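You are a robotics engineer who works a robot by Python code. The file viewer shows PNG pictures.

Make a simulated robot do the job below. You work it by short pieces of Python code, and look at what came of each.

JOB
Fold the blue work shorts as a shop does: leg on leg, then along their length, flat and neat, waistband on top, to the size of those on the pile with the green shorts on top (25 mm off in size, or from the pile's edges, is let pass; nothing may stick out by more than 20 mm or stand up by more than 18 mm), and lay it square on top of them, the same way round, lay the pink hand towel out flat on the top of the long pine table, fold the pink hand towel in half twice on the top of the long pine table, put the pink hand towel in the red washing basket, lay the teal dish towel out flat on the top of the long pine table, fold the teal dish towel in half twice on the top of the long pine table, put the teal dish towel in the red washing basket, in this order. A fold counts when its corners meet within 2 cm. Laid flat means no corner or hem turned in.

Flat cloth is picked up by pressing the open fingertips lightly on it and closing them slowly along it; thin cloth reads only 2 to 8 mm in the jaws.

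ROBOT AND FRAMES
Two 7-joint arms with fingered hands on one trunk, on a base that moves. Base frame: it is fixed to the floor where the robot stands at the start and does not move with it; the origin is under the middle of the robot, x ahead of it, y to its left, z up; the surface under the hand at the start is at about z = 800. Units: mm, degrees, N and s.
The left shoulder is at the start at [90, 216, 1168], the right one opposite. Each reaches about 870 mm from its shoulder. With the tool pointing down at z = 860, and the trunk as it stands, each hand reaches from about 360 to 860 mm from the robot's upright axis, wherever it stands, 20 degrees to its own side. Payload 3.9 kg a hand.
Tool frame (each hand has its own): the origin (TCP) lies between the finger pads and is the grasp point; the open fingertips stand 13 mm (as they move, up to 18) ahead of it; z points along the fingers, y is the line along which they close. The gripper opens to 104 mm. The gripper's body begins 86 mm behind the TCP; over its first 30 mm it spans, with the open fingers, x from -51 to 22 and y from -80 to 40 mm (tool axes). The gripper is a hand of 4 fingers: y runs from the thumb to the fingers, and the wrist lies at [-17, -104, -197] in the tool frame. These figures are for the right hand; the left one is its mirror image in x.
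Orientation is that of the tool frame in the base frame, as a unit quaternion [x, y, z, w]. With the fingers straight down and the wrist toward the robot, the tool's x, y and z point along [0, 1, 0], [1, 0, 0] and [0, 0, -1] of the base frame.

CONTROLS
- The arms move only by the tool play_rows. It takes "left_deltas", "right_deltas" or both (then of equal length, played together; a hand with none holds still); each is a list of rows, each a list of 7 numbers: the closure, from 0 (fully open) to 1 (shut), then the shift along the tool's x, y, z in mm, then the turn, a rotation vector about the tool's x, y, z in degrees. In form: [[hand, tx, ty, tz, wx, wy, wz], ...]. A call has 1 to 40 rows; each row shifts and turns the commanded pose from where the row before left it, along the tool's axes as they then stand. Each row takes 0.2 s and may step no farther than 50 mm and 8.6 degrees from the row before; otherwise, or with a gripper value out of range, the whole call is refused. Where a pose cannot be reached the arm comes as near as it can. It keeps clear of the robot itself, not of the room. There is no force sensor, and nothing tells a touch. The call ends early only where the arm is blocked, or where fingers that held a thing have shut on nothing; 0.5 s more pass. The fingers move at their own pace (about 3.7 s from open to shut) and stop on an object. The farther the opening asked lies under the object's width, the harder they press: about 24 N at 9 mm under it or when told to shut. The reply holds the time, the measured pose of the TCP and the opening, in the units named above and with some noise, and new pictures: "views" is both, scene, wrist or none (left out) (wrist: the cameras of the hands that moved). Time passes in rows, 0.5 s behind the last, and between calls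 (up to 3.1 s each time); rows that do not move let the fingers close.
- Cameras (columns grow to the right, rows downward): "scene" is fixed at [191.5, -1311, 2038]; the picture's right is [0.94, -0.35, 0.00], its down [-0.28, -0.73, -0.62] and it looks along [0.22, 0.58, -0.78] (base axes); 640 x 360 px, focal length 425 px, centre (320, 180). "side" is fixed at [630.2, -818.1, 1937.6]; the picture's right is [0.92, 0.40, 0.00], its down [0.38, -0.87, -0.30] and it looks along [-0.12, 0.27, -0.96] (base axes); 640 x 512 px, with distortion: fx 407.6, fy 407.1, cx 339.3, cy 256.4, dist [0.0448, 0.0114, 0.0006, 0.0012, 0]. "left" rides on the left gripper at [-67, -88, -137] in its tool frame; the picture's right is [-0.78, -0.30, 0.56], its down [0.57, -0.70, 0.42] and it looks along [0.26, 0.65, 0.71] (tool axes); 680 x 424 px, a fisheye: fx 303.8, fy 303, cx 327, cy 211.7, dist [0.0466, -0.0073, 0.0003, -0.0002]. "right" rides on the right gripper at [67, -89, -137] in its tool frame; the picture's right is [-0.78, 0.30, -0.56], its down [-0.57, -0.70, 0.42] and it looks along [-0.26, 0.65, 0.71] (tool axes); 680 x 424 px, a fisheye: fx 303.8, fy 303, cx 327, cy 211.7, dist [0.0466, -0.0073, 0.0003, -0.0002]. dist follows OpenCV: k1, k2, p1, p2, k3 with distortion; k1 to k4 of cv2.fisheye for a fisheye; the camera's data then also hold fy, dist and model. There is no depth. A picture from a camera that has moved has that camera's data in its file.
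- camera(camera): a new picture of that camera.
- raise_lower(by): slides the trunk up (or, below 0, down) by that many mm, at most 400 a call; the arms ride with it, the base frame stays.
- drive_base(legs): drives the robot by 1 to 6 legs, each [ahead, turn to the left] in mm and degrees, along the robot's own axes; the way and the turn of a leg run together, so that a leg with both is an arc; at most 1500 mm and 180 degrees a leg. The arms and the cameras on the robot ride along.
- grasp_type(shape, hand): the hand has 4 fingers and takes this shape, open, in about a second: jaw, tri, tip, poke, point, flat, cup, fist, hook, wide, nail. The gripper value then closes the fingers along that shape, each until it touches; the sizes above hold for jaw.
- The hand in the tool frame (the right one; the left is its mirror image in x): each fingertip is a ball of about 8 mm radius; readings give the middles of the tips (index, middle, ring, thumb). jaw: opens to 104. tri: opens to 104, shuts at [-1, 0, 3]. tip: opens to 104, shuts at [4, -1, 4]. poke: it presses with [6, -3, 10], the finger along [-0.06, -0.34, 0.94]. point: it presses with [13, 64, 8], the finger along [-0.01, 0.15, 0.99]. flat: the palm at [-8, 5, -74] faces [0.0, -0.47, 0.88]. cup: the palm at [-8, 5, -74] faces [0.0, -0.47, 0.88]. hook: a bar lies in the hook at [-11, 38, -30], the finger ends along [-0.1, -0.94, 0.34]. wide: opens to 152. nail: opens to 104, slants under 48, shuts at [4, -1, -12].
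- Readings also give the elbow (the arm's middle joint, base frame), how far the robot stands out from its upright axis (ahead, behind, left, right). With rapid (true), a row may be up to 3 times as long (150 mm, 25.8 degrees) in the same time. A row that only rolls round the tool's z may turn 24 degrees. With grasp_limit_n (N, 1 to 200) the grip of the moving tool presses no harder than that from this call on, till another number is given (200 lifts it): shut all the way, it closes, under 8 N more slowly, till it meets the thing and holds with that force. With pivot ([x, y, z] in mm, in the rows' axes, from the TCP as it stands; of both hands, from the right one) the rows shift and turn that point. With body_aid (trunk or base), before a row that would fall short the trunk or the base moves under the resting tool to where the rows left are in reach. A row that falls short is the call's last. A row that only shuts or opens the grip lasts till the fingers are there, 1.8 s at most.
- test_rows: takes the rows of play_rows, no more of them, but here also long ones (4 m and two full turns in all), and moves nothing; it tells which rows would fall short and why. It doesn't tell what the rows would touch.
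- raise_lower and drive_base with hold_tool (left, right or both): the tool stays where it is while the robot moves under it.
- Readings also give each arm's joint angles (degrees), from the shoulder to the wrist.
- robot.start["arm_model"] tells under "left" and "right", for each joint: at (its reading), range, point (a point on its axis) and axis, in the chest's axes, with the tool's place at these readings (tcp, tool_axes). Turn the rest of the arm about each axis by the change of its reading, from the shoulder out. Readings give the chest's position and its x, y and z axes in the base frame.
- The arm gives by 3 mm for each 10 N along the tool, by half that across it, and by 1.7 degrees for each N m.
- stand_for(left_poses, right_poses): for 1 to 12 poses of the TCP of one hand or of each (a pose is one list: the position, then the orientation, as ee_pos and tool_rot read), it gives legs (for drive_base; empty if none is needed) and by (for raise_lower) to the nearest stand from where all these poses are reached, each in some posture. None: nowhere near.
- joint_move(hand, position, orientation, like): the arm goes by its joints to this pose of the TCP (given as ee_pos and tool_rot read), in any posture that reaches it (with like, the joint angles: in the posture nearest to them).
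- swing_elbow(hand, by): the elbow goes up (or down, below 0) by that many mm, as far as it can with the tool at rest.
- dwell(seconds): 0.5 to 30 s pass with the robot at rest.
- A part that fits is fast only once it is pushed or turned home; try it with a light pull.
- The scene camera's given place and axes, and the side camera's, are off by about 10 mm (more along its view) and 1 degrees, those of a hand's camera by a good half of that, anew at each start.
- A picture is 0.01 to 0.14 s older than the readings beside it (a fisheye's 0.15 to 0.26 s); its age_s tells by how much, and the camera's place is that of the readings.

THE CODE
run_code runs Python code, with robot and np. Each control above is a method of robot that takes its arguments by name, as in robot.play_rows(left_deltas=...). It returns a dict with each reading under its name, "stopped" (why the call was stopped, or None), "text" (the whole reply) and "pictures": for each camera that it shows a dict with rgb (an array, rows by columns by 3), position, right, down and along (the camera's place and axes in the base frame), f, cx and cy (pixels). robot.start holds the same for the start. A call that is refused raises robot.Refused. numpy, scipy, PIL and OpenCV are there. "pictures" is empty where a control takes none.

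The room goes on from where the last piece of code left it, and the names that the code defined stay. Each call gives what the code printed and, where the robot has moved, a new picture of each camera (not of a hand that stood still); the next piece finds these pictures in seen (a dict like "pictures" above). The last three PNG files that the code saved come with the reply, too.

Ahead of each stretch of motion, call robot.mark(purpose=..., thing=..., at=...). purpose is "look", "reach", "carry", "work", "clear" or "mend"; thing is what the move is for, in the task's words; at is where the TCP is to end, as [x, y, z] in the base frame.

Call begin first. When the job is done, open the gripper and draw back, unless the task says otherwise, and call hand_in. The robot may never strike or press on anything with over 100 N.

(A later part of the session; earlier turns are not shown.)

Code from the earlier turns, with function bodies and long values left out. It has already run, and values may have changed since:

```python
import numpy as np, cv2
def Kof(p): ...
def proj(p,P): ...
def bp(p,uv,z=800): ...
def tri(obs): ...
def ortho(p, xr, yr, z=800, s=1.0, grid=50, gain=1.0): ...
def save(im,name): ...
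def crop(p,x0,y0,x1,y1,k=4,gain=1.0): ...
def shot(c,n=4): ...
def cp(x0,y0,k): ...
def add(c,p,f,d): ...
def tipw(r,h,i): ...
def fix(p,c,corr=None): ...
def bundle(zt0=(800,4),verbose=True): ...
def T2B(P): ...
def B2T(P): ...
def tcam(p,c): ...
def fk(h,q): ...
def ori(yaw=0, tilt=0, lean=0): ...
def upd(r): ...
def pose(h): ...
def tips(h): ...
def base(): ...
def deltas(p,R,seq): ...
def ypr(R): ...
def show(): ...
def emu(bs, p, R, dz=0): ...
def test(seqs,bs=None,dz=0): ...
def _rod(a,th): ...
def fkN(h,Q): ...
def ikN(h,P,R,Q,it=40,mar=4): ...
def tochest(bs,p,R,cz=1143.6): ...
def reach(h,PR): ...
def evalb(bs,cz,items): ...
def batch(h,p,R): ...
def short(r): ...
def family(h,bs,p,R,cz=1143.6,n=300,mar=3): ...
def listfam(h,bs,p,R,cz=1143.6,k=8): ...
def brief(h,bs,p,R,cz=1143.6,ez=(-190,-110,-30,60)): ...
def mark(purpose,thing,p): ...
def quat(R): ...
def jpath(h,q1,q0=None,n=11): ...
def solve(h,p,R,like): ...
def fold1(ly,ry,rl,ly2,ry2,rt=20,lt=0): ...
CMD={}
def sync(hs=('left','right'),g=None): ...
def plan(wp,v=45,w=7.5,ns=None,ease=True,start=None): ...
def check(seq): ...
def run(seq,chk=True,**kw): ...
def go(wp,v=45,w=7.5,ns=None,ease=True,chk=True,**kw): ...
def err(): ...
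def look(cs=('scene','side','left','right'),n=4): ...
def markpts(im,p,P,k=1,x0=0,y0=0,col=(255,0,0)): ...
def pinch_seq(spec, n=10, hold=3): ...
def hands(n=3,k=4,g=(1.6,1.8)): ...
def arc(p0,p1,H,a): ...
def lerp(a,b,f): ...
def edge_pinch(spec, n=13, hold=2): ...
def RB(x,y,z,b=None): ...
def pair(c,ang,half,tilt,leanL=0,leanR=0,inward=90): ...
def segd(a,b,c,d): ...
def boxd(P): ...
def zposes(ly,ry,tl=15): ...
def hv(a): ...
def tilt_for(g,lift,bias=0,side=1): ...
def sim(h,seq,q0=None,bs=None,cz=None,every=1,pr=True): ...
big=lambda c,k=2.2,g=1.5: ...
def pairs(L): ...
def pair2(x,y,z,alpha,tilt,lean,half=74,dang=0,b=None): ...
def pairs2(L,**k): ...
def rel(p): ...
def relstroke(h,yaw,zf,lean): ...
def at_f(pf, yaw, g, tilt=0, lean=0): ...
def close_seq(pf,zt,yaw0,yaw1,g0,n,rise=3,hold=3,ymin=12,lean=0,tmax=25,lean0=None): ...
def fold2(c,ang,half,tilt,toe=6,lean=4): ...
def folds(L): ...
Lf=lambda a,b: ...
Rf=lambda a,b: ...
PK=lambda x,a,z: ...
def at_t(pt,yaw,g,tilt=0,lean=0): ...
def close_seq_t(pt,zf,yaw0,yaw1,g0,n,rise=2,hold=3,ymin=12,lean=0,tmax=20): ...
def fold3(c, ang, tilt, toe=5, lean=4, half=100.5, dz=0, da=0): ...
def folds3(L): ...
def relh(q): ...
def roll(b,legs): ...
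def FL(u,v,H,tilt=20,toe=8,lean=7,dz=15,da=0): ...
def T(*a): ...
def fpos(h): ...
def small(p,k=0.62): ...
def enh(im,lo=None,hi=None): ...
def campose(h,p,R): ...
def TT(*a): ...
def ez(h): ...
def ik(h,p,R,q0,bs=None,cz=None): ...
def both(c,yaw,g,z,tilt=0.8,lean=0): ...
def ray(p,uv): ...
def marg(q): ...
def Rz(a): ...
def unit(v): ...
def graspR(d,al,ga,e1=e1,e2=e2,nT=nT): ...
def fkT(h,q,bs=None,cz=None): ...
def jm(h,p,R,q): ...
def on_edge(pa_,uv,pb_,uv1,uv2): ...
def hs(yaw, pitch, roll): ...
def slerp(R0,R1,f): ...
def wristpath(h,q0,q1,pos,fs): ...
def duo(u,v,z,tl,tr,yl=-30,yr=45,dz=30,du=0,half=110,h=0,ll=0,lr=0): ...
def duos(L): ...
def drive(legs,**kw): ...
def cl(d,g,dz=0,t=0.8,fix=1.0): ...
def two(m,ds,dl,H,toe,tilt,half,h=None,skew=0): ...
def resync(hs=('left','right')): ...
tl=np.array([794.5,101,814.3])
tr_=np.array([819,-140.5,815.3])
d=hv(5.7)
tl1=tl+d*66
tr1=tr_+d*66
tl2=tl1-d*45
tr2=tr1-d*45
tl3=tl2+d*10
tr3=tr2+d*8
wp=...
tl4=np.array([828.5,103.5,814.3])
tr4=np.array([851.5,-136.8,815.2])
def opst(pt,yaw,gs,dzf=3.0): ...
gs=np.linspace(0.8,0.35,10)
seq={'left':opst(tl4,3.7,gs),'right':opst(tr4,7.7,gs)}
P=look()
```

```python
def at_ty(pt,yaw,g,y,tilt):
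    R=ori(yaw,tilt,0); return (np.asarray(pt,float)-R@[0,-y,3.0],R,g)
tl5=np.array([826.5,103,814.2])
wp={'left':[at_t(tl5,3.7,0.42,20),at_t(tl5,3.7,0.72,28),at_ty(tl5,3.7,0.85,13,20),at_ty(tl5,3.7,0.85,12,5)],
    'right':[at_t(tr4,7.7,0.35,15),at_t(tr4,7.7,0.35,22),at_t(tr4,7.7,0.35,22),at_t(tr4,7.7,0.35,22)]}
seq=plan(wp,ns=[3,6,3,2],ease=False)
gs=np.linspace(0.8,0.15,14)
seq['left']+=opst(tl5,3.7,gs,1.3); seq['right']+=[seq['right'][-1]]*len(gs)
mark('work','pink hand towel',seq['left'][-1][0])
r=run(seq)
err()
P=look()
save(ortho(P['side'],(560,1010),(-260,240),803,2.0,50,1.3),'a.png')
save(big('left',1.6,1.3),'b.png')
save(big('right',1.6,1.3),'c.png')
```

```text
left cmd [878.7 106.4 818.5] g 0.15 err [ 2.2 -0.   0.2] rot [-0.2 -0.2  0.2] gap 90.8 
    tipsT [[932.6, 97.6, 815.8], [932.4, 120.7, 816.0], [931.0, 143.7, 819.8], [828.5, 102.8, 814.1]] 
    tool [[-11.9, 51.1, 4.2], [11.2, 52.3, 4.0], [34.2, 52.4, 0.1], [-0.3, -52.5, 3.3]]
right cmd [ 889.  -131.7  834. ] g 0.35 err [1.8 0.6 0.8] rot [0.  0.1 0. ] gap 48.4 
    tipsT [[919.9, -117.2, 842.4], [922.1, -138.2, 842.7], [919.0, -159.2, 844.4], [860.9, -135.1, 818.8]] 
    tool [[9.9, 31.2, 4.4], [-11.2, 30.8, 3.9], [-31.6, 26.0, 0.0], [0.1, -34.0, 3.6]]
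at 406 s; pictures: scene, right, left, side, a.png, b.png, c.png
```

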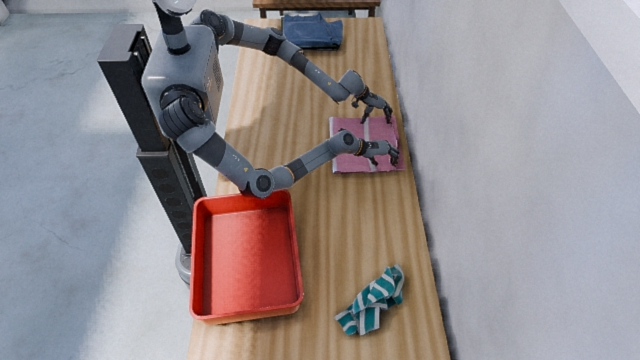

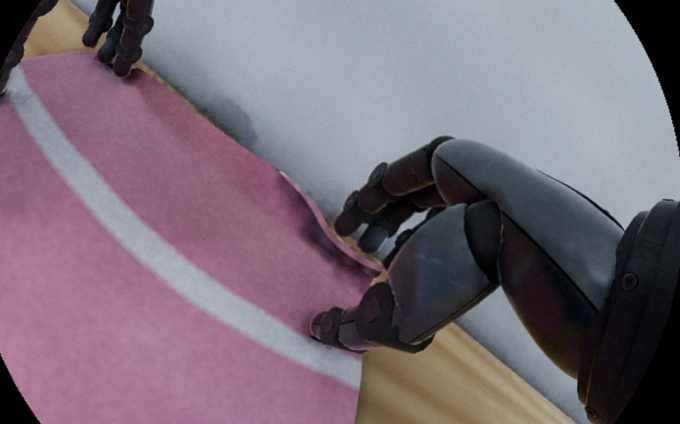

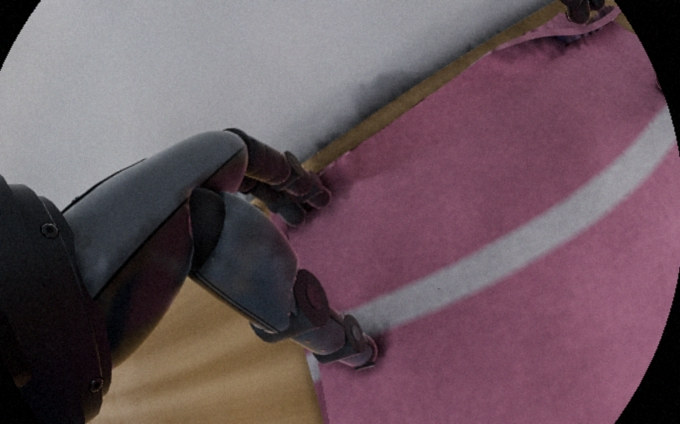

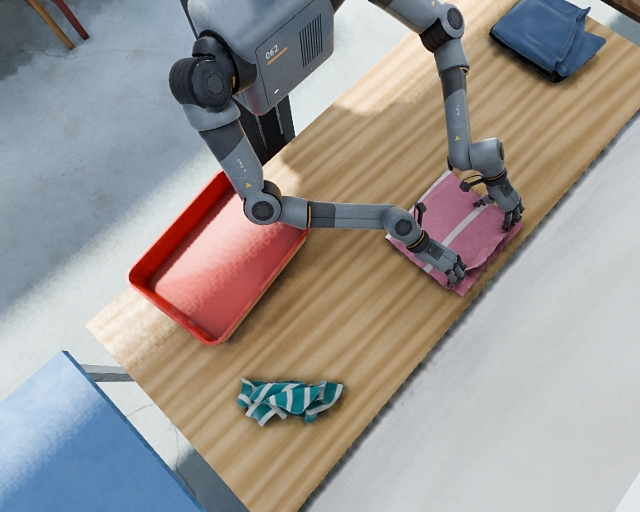

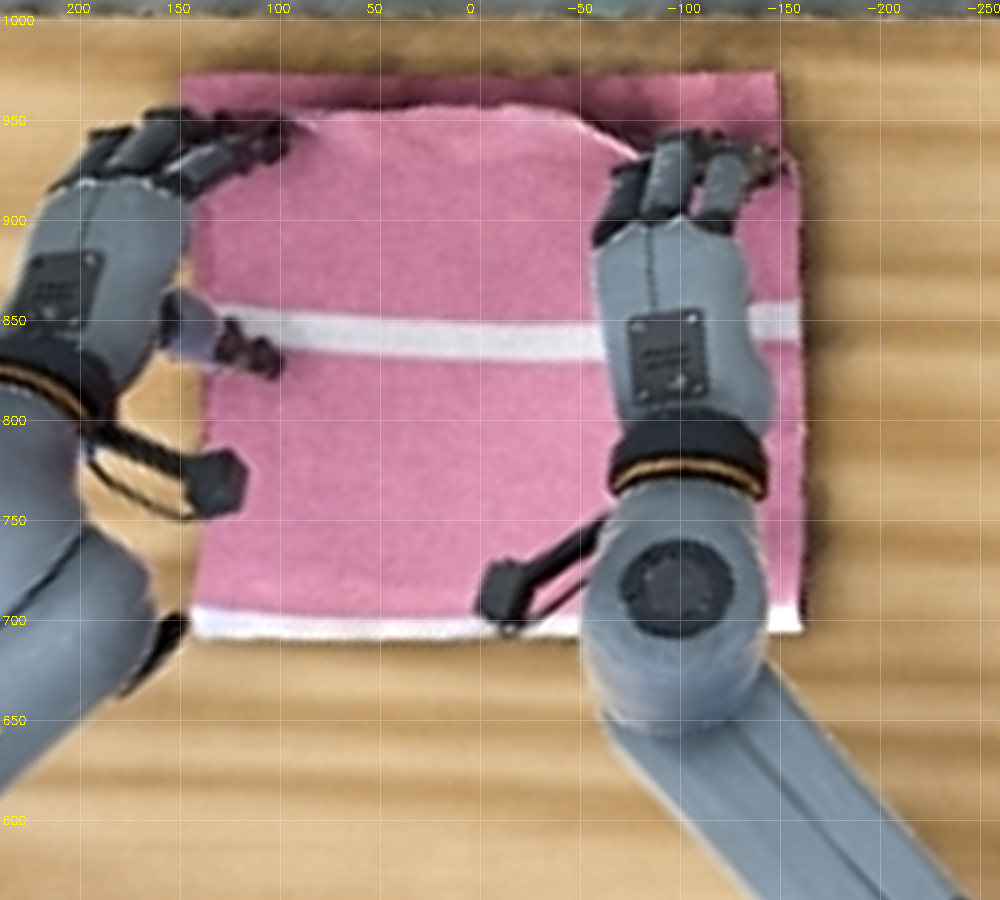

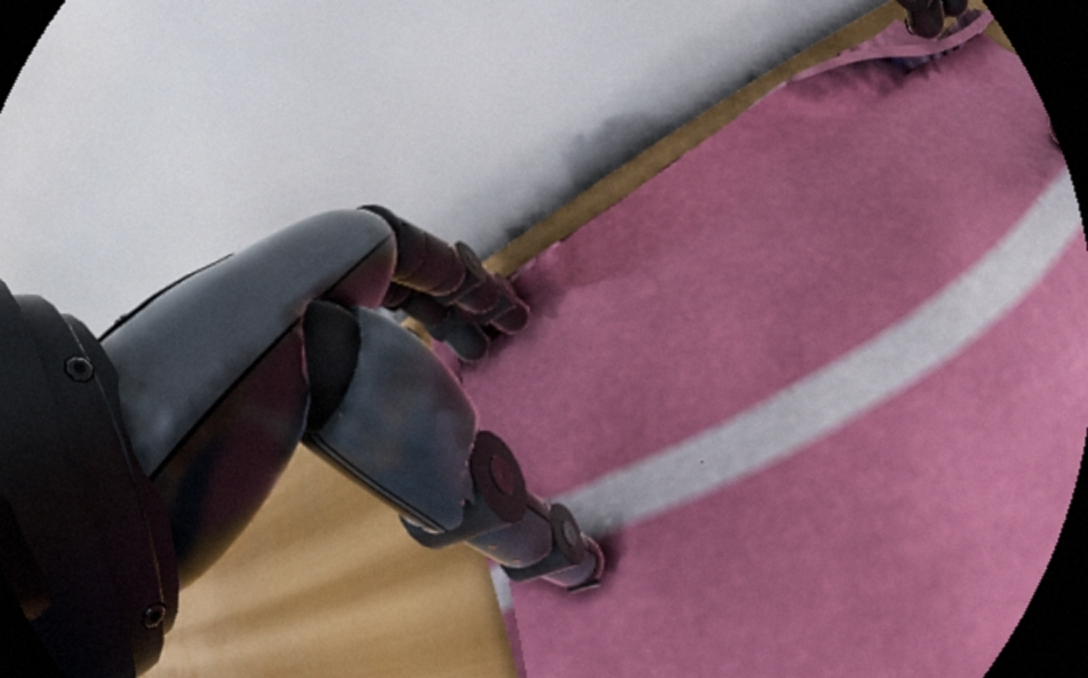

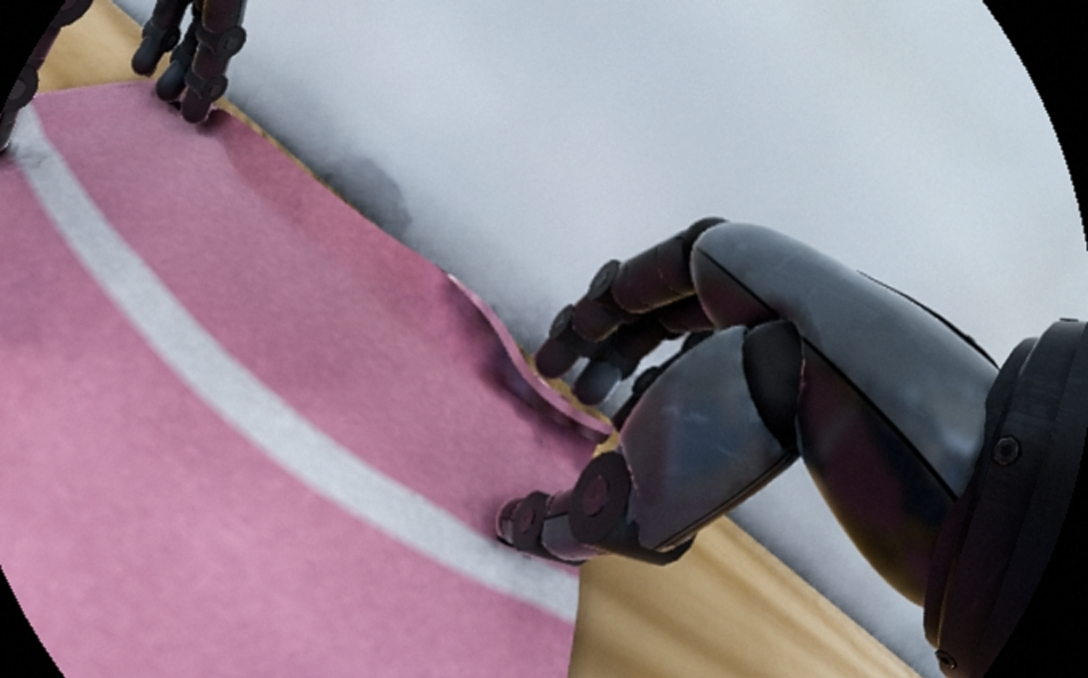

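```python
pl,pr_=CMD['left'][0].copy(),CMD['right'][0].copy()
wp={'left':[(pl+[0,0,12],CMD['left'][1],0.15),(pl+[0,10,70],ori(0,2,0),0.3)],
    'right':[(pr_+[4,0,25],ori(7.7,22,0),0.3),(pr_+[-20,0,75],ori(7.7,14,0),0.3)]}
seq=plan(wp,ns=[2,3],ease=False)
mark('clear','pink hand towel',seq['right'][-1][0])
r=run(seq)
err()
P=look()
save(ortho(P['side'],(600,1010),(-230,230),803,2.2,50,1.3),'a.png')
save(big('left',1.6,1.3),'b.png')
save(big('right',1.6,1.3),'c.png')
```

```text
left cmd [878.7 116.4 888.5] g 0.30 err [ 3.  -0.2 -0.6] rot [ 0.  0. -0.] gap 75.4 
    tipsT [[925.6, 105.8, 885.0], [925.6, 127.2, 886.0], [925.4, 149.2, 889.7], [837.4, 117.3, 883.6]] 
    tool [[-10.4, 43.8, 4.4], [11.0, 43.8, 3.4], [33.0, 43.8, -0.3], [1.1, -44.4, 2.8]]
right cmd [ 869.  -131.7  909. ] g 0.30 err [2.  0.9 1.9] rot [ 0.1  0.1 -0.1] gap 71.3 
    tipsT [[913.5, -114.0, 917.3], [916.0, -135.5, 917.9], [917.8, -158.1, 921.9], [828.1, -136.9, 897.3]] 
    tool [[10.9, 44.6, 4.4], [-10.7, 44.3, 3.7], [-33.3, 44.0, -0.5], [-0.2, -45.4, 2.8]]
at 408 s; pictures: scene, right, left, side, a.png, b.png, c.png
```

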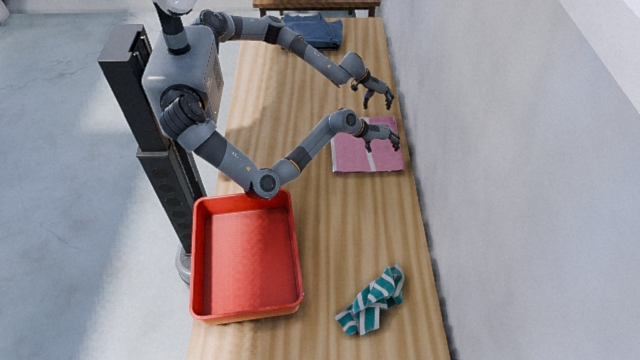

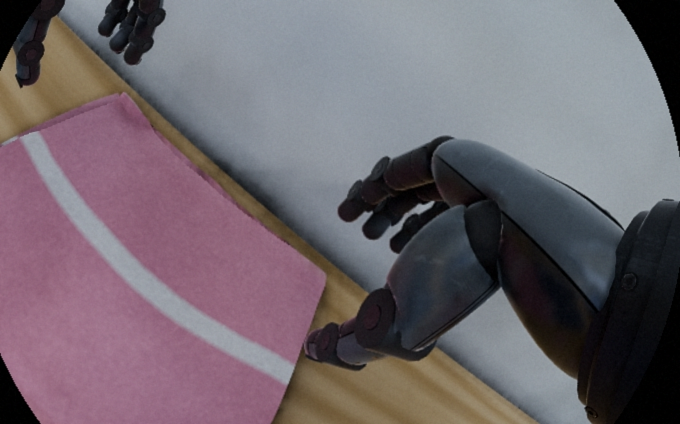

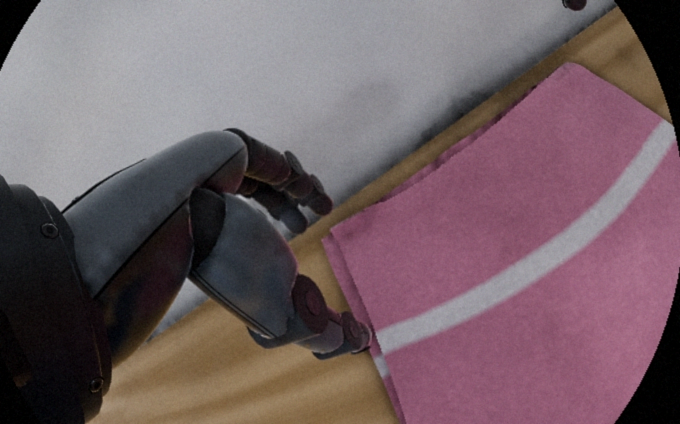

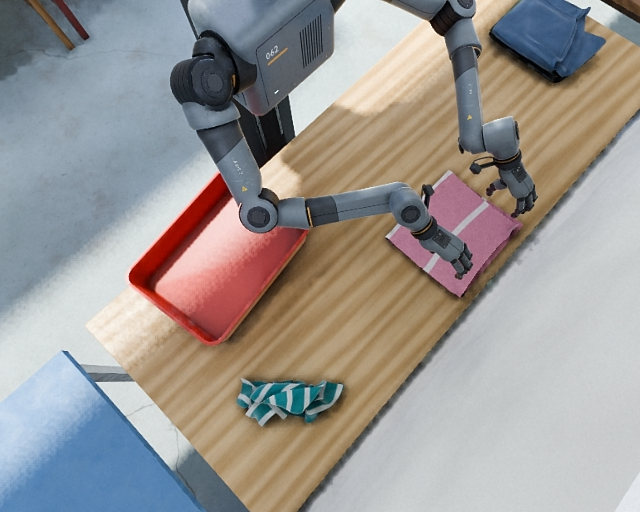

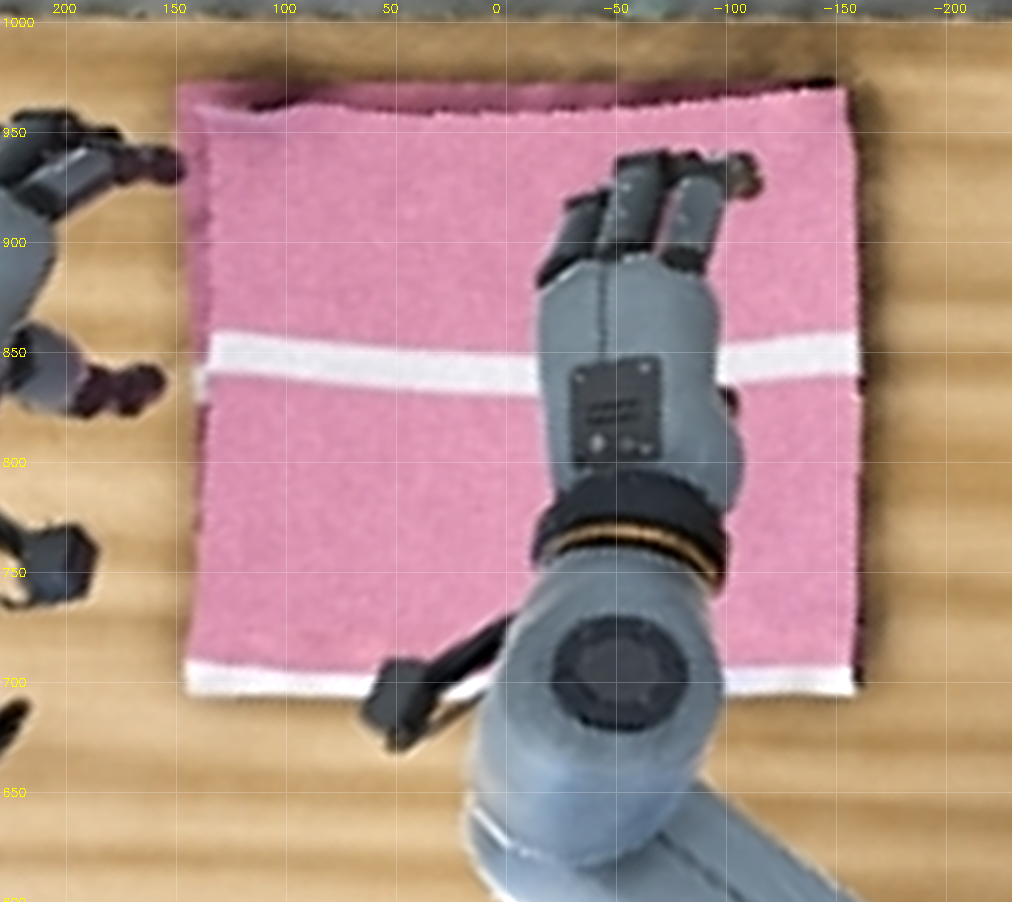

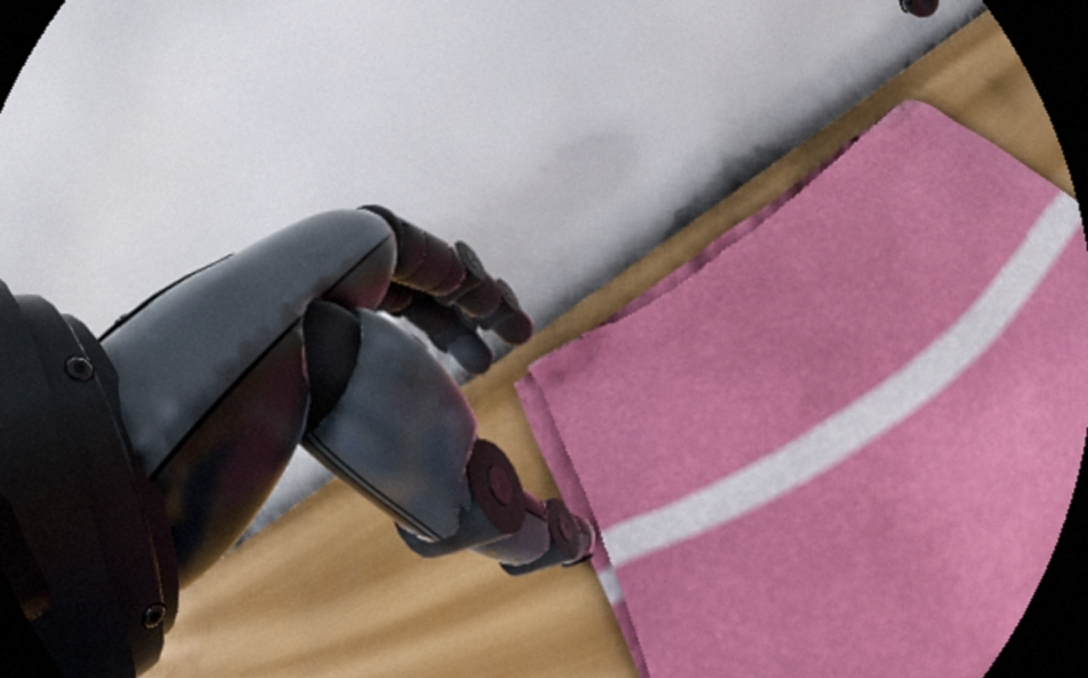

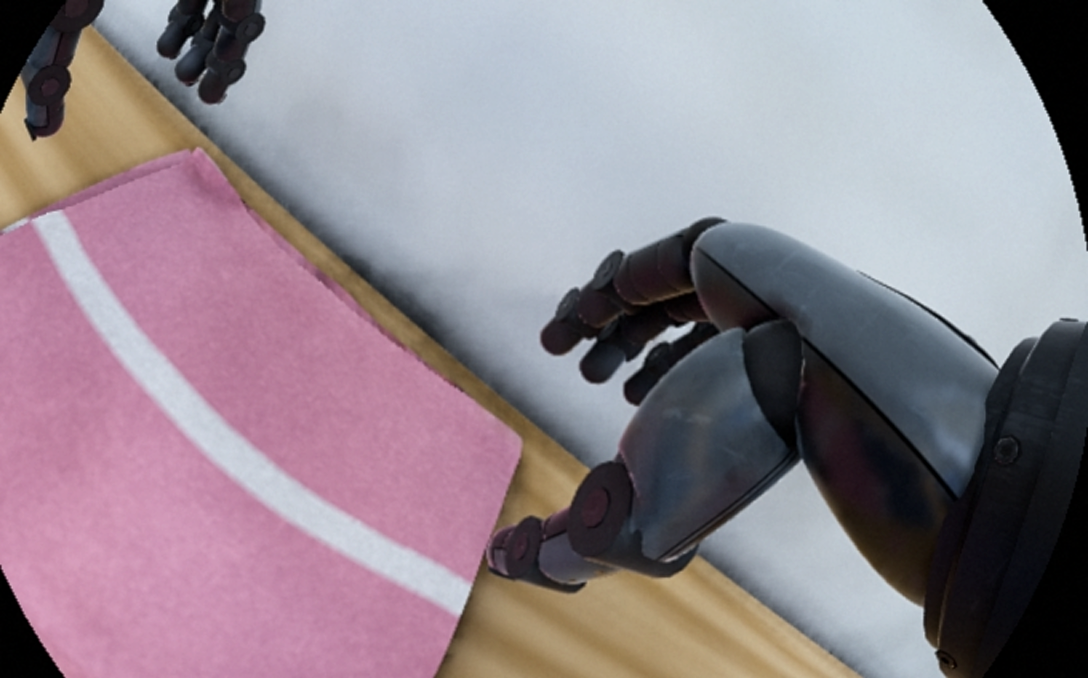

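```python
P=look(n=6)
save(crop(P['left'],300,205,380,265,12,1.4),'a.png')
save(crop(P['right'],90,75,170,135,12,1.4),'b.png')
save(np.vstack([crop(P['side'],495,205,535,235,16,1.2),crop(P['scene'],372,102,412,132,16,1.2)]),'c.png')
```

```text
at 408 s; pictures: a.png, b.png, c.png
```

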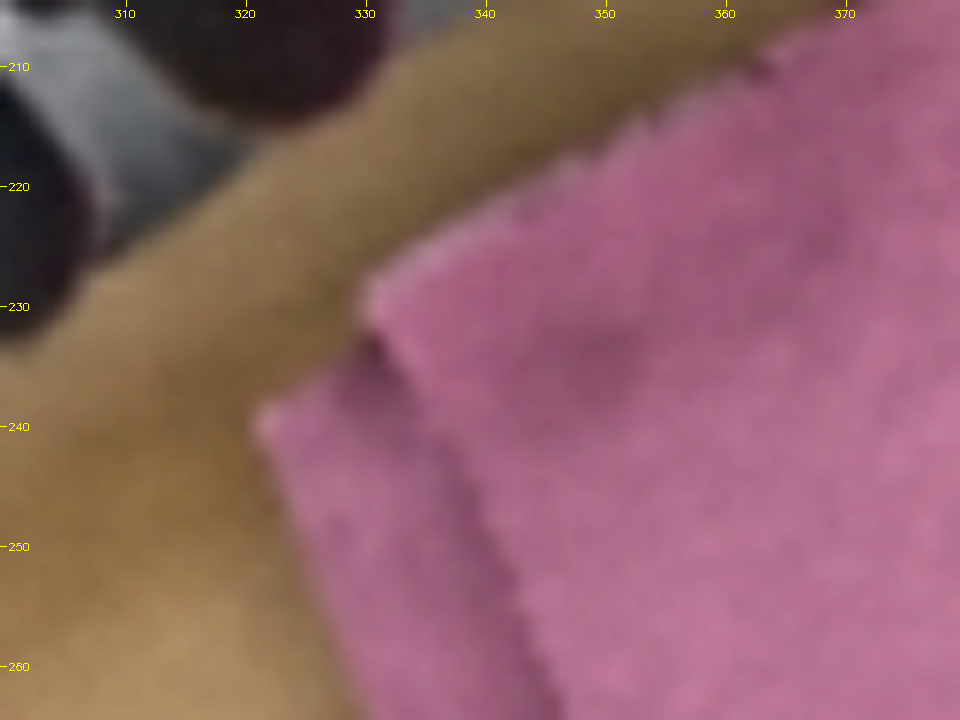

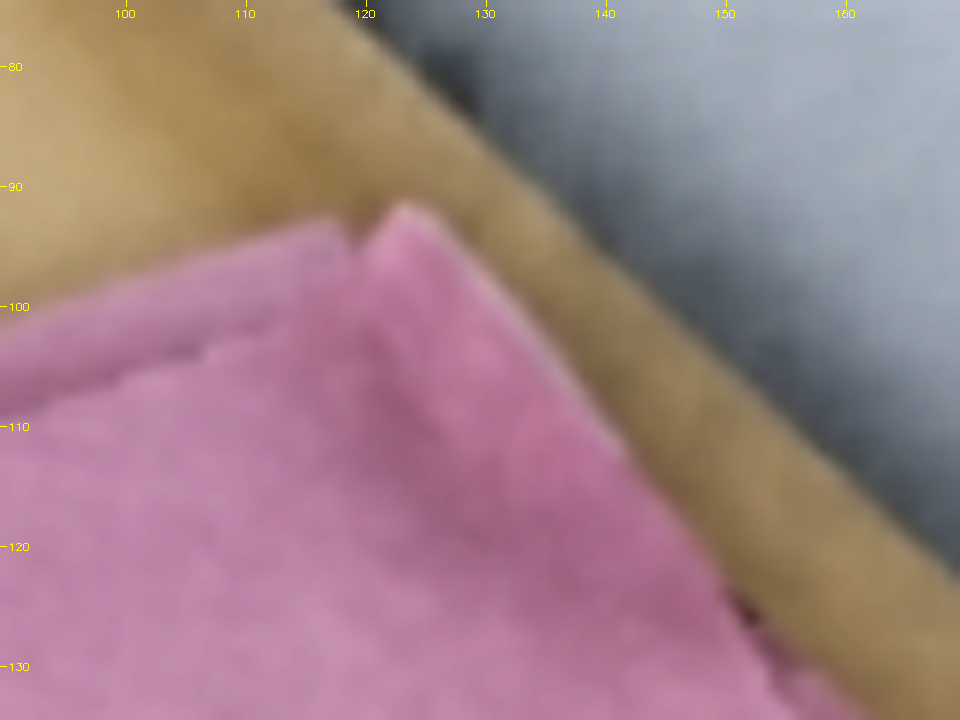

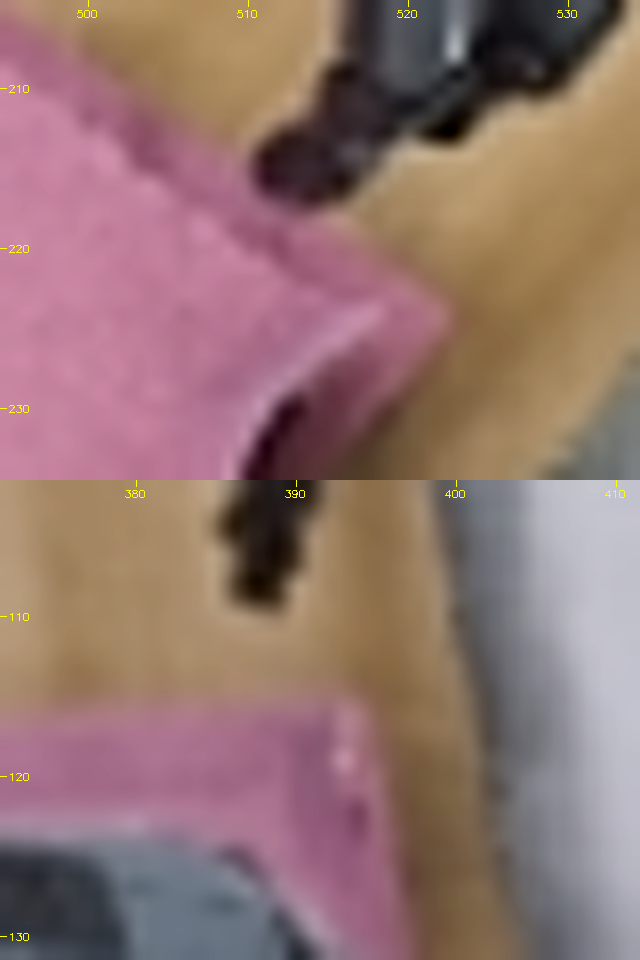

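```python
b=TT((P['left'],(320.8,239)),(P['right'],(117.3,92.5)))
t=TT((P['left'],(330,228.5)),(P['right'],(123.5,91.3)))
print(b,t,t[0]-b[0],np.linalg.norm(t[0]-b[0]))
b=TT((P['left'],(320.8,239)),(P['side'],(523,224)))
t=TT((P['left'],(330,228.5)),(P['side'],(518.5,223.5)))
print(b,t,t[0]-b[0],np.linalg.norm(t[0]-b[0]))
print(bp(P['left'],(320.8,239),803),bp(P['right'],(117.3,92.5),803))
save(ortho(P['left'],(800,1010),(-200,200),804,2.5,50,1.4),'a.png')
save(ortho(P['right'],(800,1010),(-200,200),804,2.5,50,1.4),'b.png')
```

```text
(array([975.2, 152.4, 801.7]), array([3.4, 3.4])) (array([962.6, 131.5, 820.7]), array([3.2, 3.2])) [-12.6 -20.9  19. ] 30.928465852673664
(array([972.2, 152.7, 799.7]), array([0.7, 0.7])) (array([959.8, 132.3, 819.4]), array([0., 0.])) [-12.4 -20.4  19.7] 30.951736623330177
[[969.8 152.  803. ]] [[978.4 151.9 803. ]]
at 408 s; pictures: a.png, b.png
```

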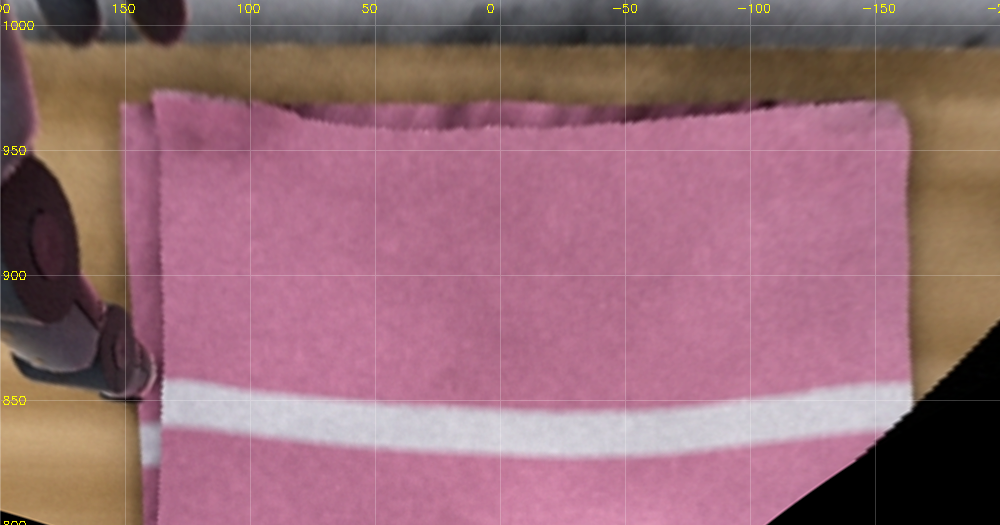

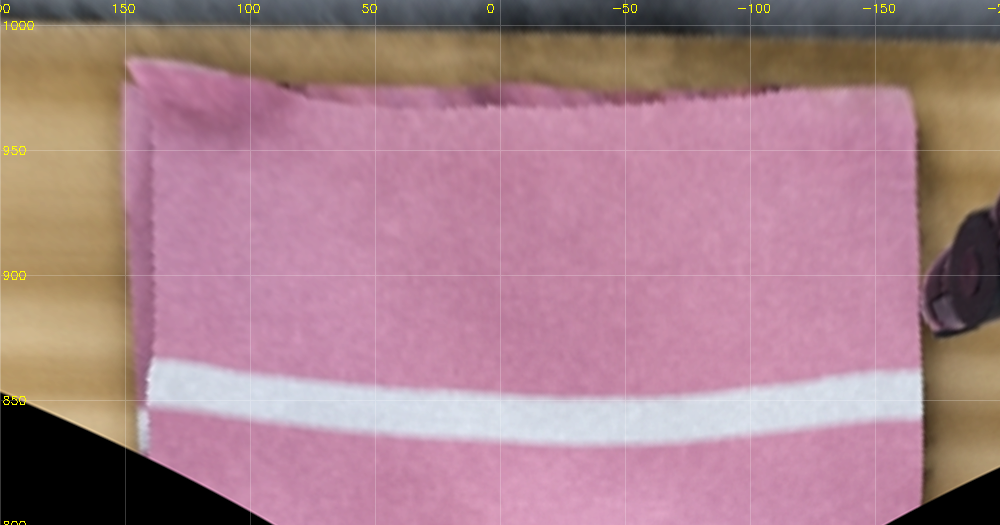

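```python
wp={'left':[both((790,104),0,0.5,850,2),both((762,100),0,0.55,822),both((762,100),0,0.55,813.6),both((592,100),0,0.55,813.6)],
    'right':[both((790,-122),3,0.5,855,4),both((762,-118),2,0.55,823),both((762,-118),2,0.55,814.3),both((592,-118),2,0.55,814.3)]}
seq=plan(wp,ns=[4,2,2,10],ease=False)
# soften start and end of the drag
for h in seq:
    a=wp[h][2]; b=wp[h][3]
    seq[h]=seq[h][:8]+[a]+[(a[0]+(b[0]-a[0])*(0.5-0.5*np.cos(np.pi*i/10)),a[1],a[2]) for i in range(1,11)]
o=sim('right',seq['right'],every=3); o=sim('left',seq['left'],every=3)
s1={h:seq[h][:9] for h in seq}; s2={h:seq[h][9:] for h in seq}
mark('reach','pink hand towel',s1['right'][-1][0])
r=run(s1); err()
```

```text
0 [ 846. -129.  898.] e 0.0 [37, 24, -49, 89, 5, -63, 55] el [ 452. -395. 1027.] wr [ 708. -162. 1070.] box 397.0
3 [ 790. -122.  858.] e 0.0 [32, 23, -51, 94, 5, -71, 59] el [ 431. -392. 1008.] wr [ 673. -145. 1047.] box 362.0
6 [ 762. -118.  820.] e 0.0 [29, 22, -53, 93, 3, -71, 61] el [ 415. -390.  997.] wr [ 655. -139. 1015.] box 347.0
9 [ 758. -118.  818.] e 0.0 [28, 22, -53, 94, 3, -71, 61] el [ 412. -391.  995.] wr [ 651. -139. 1013.] box 343.0
12 [ 703. -118.  818.] e 0.0 [21, 25, -56, 104, -2, -75, 64] el [ 379. -408.  983.] wr [ 597. -139. 1013.] box 289.0
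15 [ 627. -118.  818.] e 0.0 [13, 28, -60, 115, -10, -80, 67] el [ 333. -428.  972.] wr [ 520. -139. 1013.] box 214.0
18 [ 592. -118.  818.] e 0.0 [9, 30, -63, 120, -14, -82, 69] el [ 312. -435.  970.] wr [ 485. -139. 1013.] box 180.0
0 [852. 113. 882.] e 0.0 [43, 52, -58, 93, 32, -55, 59] el [ 448.  318. 1113.] wr [ 741.  130. 1075.] box 442.0
3 [790. 104. 853.] e 0.0 [35, 56, -58, 104, 23, -57, 67] el [ 411.  339. 1100.] wr [ 679.  121. 1046.] box 379.0
6 [762. 100. 820.] e 0.0 [31, 56, -60, 105, 19, -56, 69] el [ 396.  341. 1087.] wr [ 655.  117. 1015.] box 357.0
9 [758. 100. 817.] e 0.0 [30, 56, -60, 106, 18, -56, 70] el [ 394.  342. 1086.] wr [ 651.  117. 1012.] box 353.0
12 [703. 100. 817.] e 0.0 [23, 61, -60, 116, 12, -58, 75] el [ 361.  362. 1091.] wr [ 596.  117. 1012.] box 301.0
15 [627. 100. 817.] e 0.0 [13, 67, -60, 128, 2, -60, 81] el [ 315.  383. 1103.] wr [ 520.  117. 1012.] box 230.0
18 [592. 100. 817.] e 0.0 [8, 70, -61, 132, -3, -60, 84] el [ 295.  391. 1110.] wr [ 485.  117. 1012.] box 199.0
left cmd [762.  100.  817.1] g 0.55 err [1.9 0.3 0.9] rot [0.1 0.2 0. ] gap 47.6 
    tipsT [[795.6, 90.2, 813.6], [795.3, 111.5, 813.5], [796.3, 132.6, 817.8], [731.4, 100.1, 814.9]] 
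    tool [[-10.1, 31.7, 4.8], [11.2, 31.4, 4.9], [32.3, 32.5, 0.7], [-0.3, -32.5, 2.7]]
right cmd [ 762.  -118.   817.8] g 0.55 err [2.3 0.8 2.6] rot [-0.1  0.3 -0.3] gap 45.8 
    tipsT [[795.3, -106.2, 816.4], [795.9, -128.0, 816.3], [797.7, -147.2, 821.0], [732.8, -117.8, 816.9]] 
    tool [[9.8, 31.4, 4.6], [-12.1, 31.1, 4.5], [-31.3, 32.2, -0.2], [0.6, -31.5, 3.0]]
at 411 s; pictures: scene, right, left, side
```

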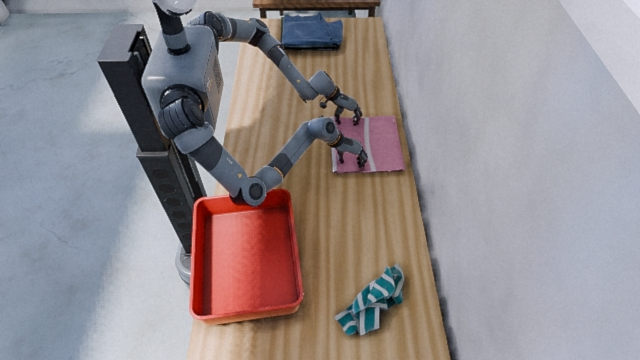

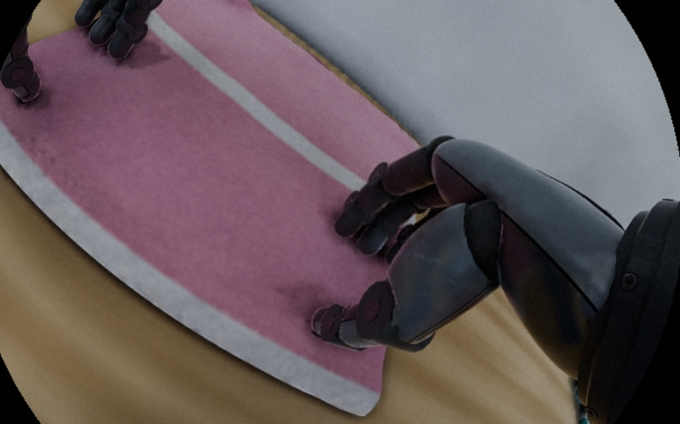

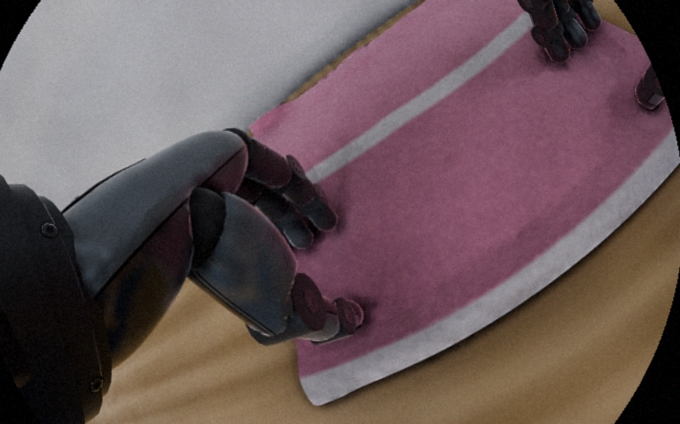

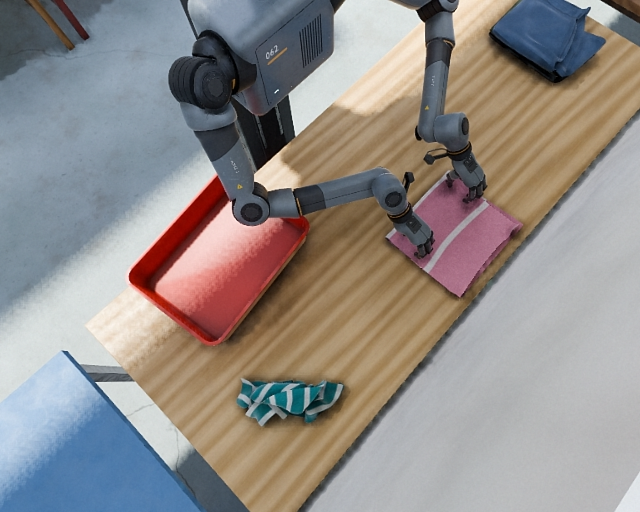

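```python
show()
mark('work','pink hand towel',s2['right'][-1][0])
r=robot.swing_elbow(hand='right',by=60); upd(r); show()
o=sim('right',s2['right'],every=3)
if o[-1][2][2]>1005:
    r=run(s2); err(); show()
    P=look()
    save(ortho(P['side'],(460,870),(-230,230),803,2.2,50,1.3),'a.png')
    save(big('left',1.6,1.3),'b.png')
    save(big('right',1.6,1.3),'c.png')
```

```text
t 411.3 stopped None base [180.5 -94.4   0. ] chest z 1228.5
left [763.8 100.3 818. ] ypr [-0.   0.7  0.2] gap 47.6 q [30.0, 55.0, -60.0, 105.0, 19.0, -56.0, 69.0] elb [ 399.  340. 1085.]
   tips [[-10.1, 31.7, 4.8], [11.2, 31.4, 4.9], [32.3, 32.5, 0.7], [-0.3, -32.5, 2.7]]
right [ 764.3 -117.2  820.4] ypr [2.3 0.9 0.3] gap 45.8 q [28.0, 22.0, -53.0, 94.0, 4.0, -71.0, 61.0] elb [ 417. -390.  996.]
   tips [[9.8, 31.4, 4.6], [-12.1, 31.1, 4.5], [-31.3, 32.2, -0.2], [0.6, -31.5, 3.0]]
t 412.4 stopped None base [180.5 -94.4   0. ] chest z 1228.9
left [763.7 100.4 818.1] ypr [-0.   0.7  0.2] gap 46.4 q [30.0, 55.0, -60.0, 105.0, 18.0, -56.0, 69.0] elb [ 399.  340. 1085.]
   tips [[-10.4, 30.7, 3.9], [11.2, 31.4, 4.9], [32.3, 32.5, 0.7], [-0.3, -32.5, 2.7]]
right [ 763.7 -116.8  819.9] ypr [2.3 0.7 0.2] gap 47.8 q [42.0, 34.0, -70.0, 96.0, 14.0, -68.0, 77.0] elb [ 465. -427. 1054.]
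   tips [[9.8, 31.4, 4.6], [-10.7, 30.9, 3.6], [-31.3, 32.2, -0.2], [0.1, -31.7, 2.2]]
0 [ 758. -118.  818.] e 0.0 [42, 33, -70, 96, 13, -68, 77] el [ 461. -428. 1052.] wr [ 651. -139. 1013.] box 343.0
3 [ 703. -118.  818.] e 0.0 [37, 37, -72, 106, 8, -73, 81] el [ 439. -448. 1043.] wr [ 597. -139. 1013.] box 289.0
6 [ 627. -118.  818.] e 0.0 [30, 40, -76, 118, 0, -80, 86] el [ 408. -467. 1031.] wr [ 520. -139. 1013.] box 214.0
9 [ 592. -118.  818.] e 0.0 [28, 41, -78, 122, -4, -82, 88] el [ 393. -473. 1026.] wr [ 485. -139. 1013.] box 180.0
left cmd [592.  100.  817.1] g 0.55 err [2.4 0.1 0.8] rot [0.2 0.3 0.2] gap 47.8 
    tipsT [[625.9, 89.5, 815.5], [625.3, 111.3, 815.8], [627.0, 132.3, 817.7], [560.7, 100.8, 814.8]] 
    tool [[-10.6, 31.5, 2.7], [11.2, 30.9, 2.5], [32.3, 32.5, 0.7], [0.5, -33.7, 2.7]]
right cmd [ 592.  -118.   817.8] g 0.55 err [ 2.4 -0.3  2.1] rot [-0.  -0.  -0.1] gap 47.3 
    tipsT [[625.5, -107.3, 815.7], [625.9, -127.7, 816.5], [627.7, -148.4, 820.6], [561.0, -119.5, 816.0]] 
    tool [[9.8, 31.4, 4.6], [-10.6, 31.1, 3.9], [-31.3, 32.2, -0.2], [0.0, -33.4, 3.4]]
t 414.9 stopped None base [180.5 -94.4   0. ] chest z 1228.3
left [594.4 100.1 817.9] ypr [-0.2  0.6  0.3] gap 47.8 q [8.0, 70.0, -61.0, 132.0, -2.0, -61.0, 83.0] elb [ 299.  391. 1109.]
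   tips [[-10.6, 31.5, 2.7], [11.2, 30.9, 2.5], [32.3, 32.5, 0.7], [0.5, -33.7, 2.7]]
right [ 594.4 -118.3  819.9] ypr [ 2.1  0.8 -0. ] gap 47.3 q [27.0, 41.0, -78.0, 123.0, -4.0, -83.0, 87.0] elb [ 396. -474. 1026.]
   tips [[9.8, 31.4, 4.6], [-10.6, 31.1, 3.9], [-31.3, 32.2, -0.2], [0.0, -33.4, 3.4]]
at 415 s; pictures: scene, right, left, side, a.png, b.png, c.png
```

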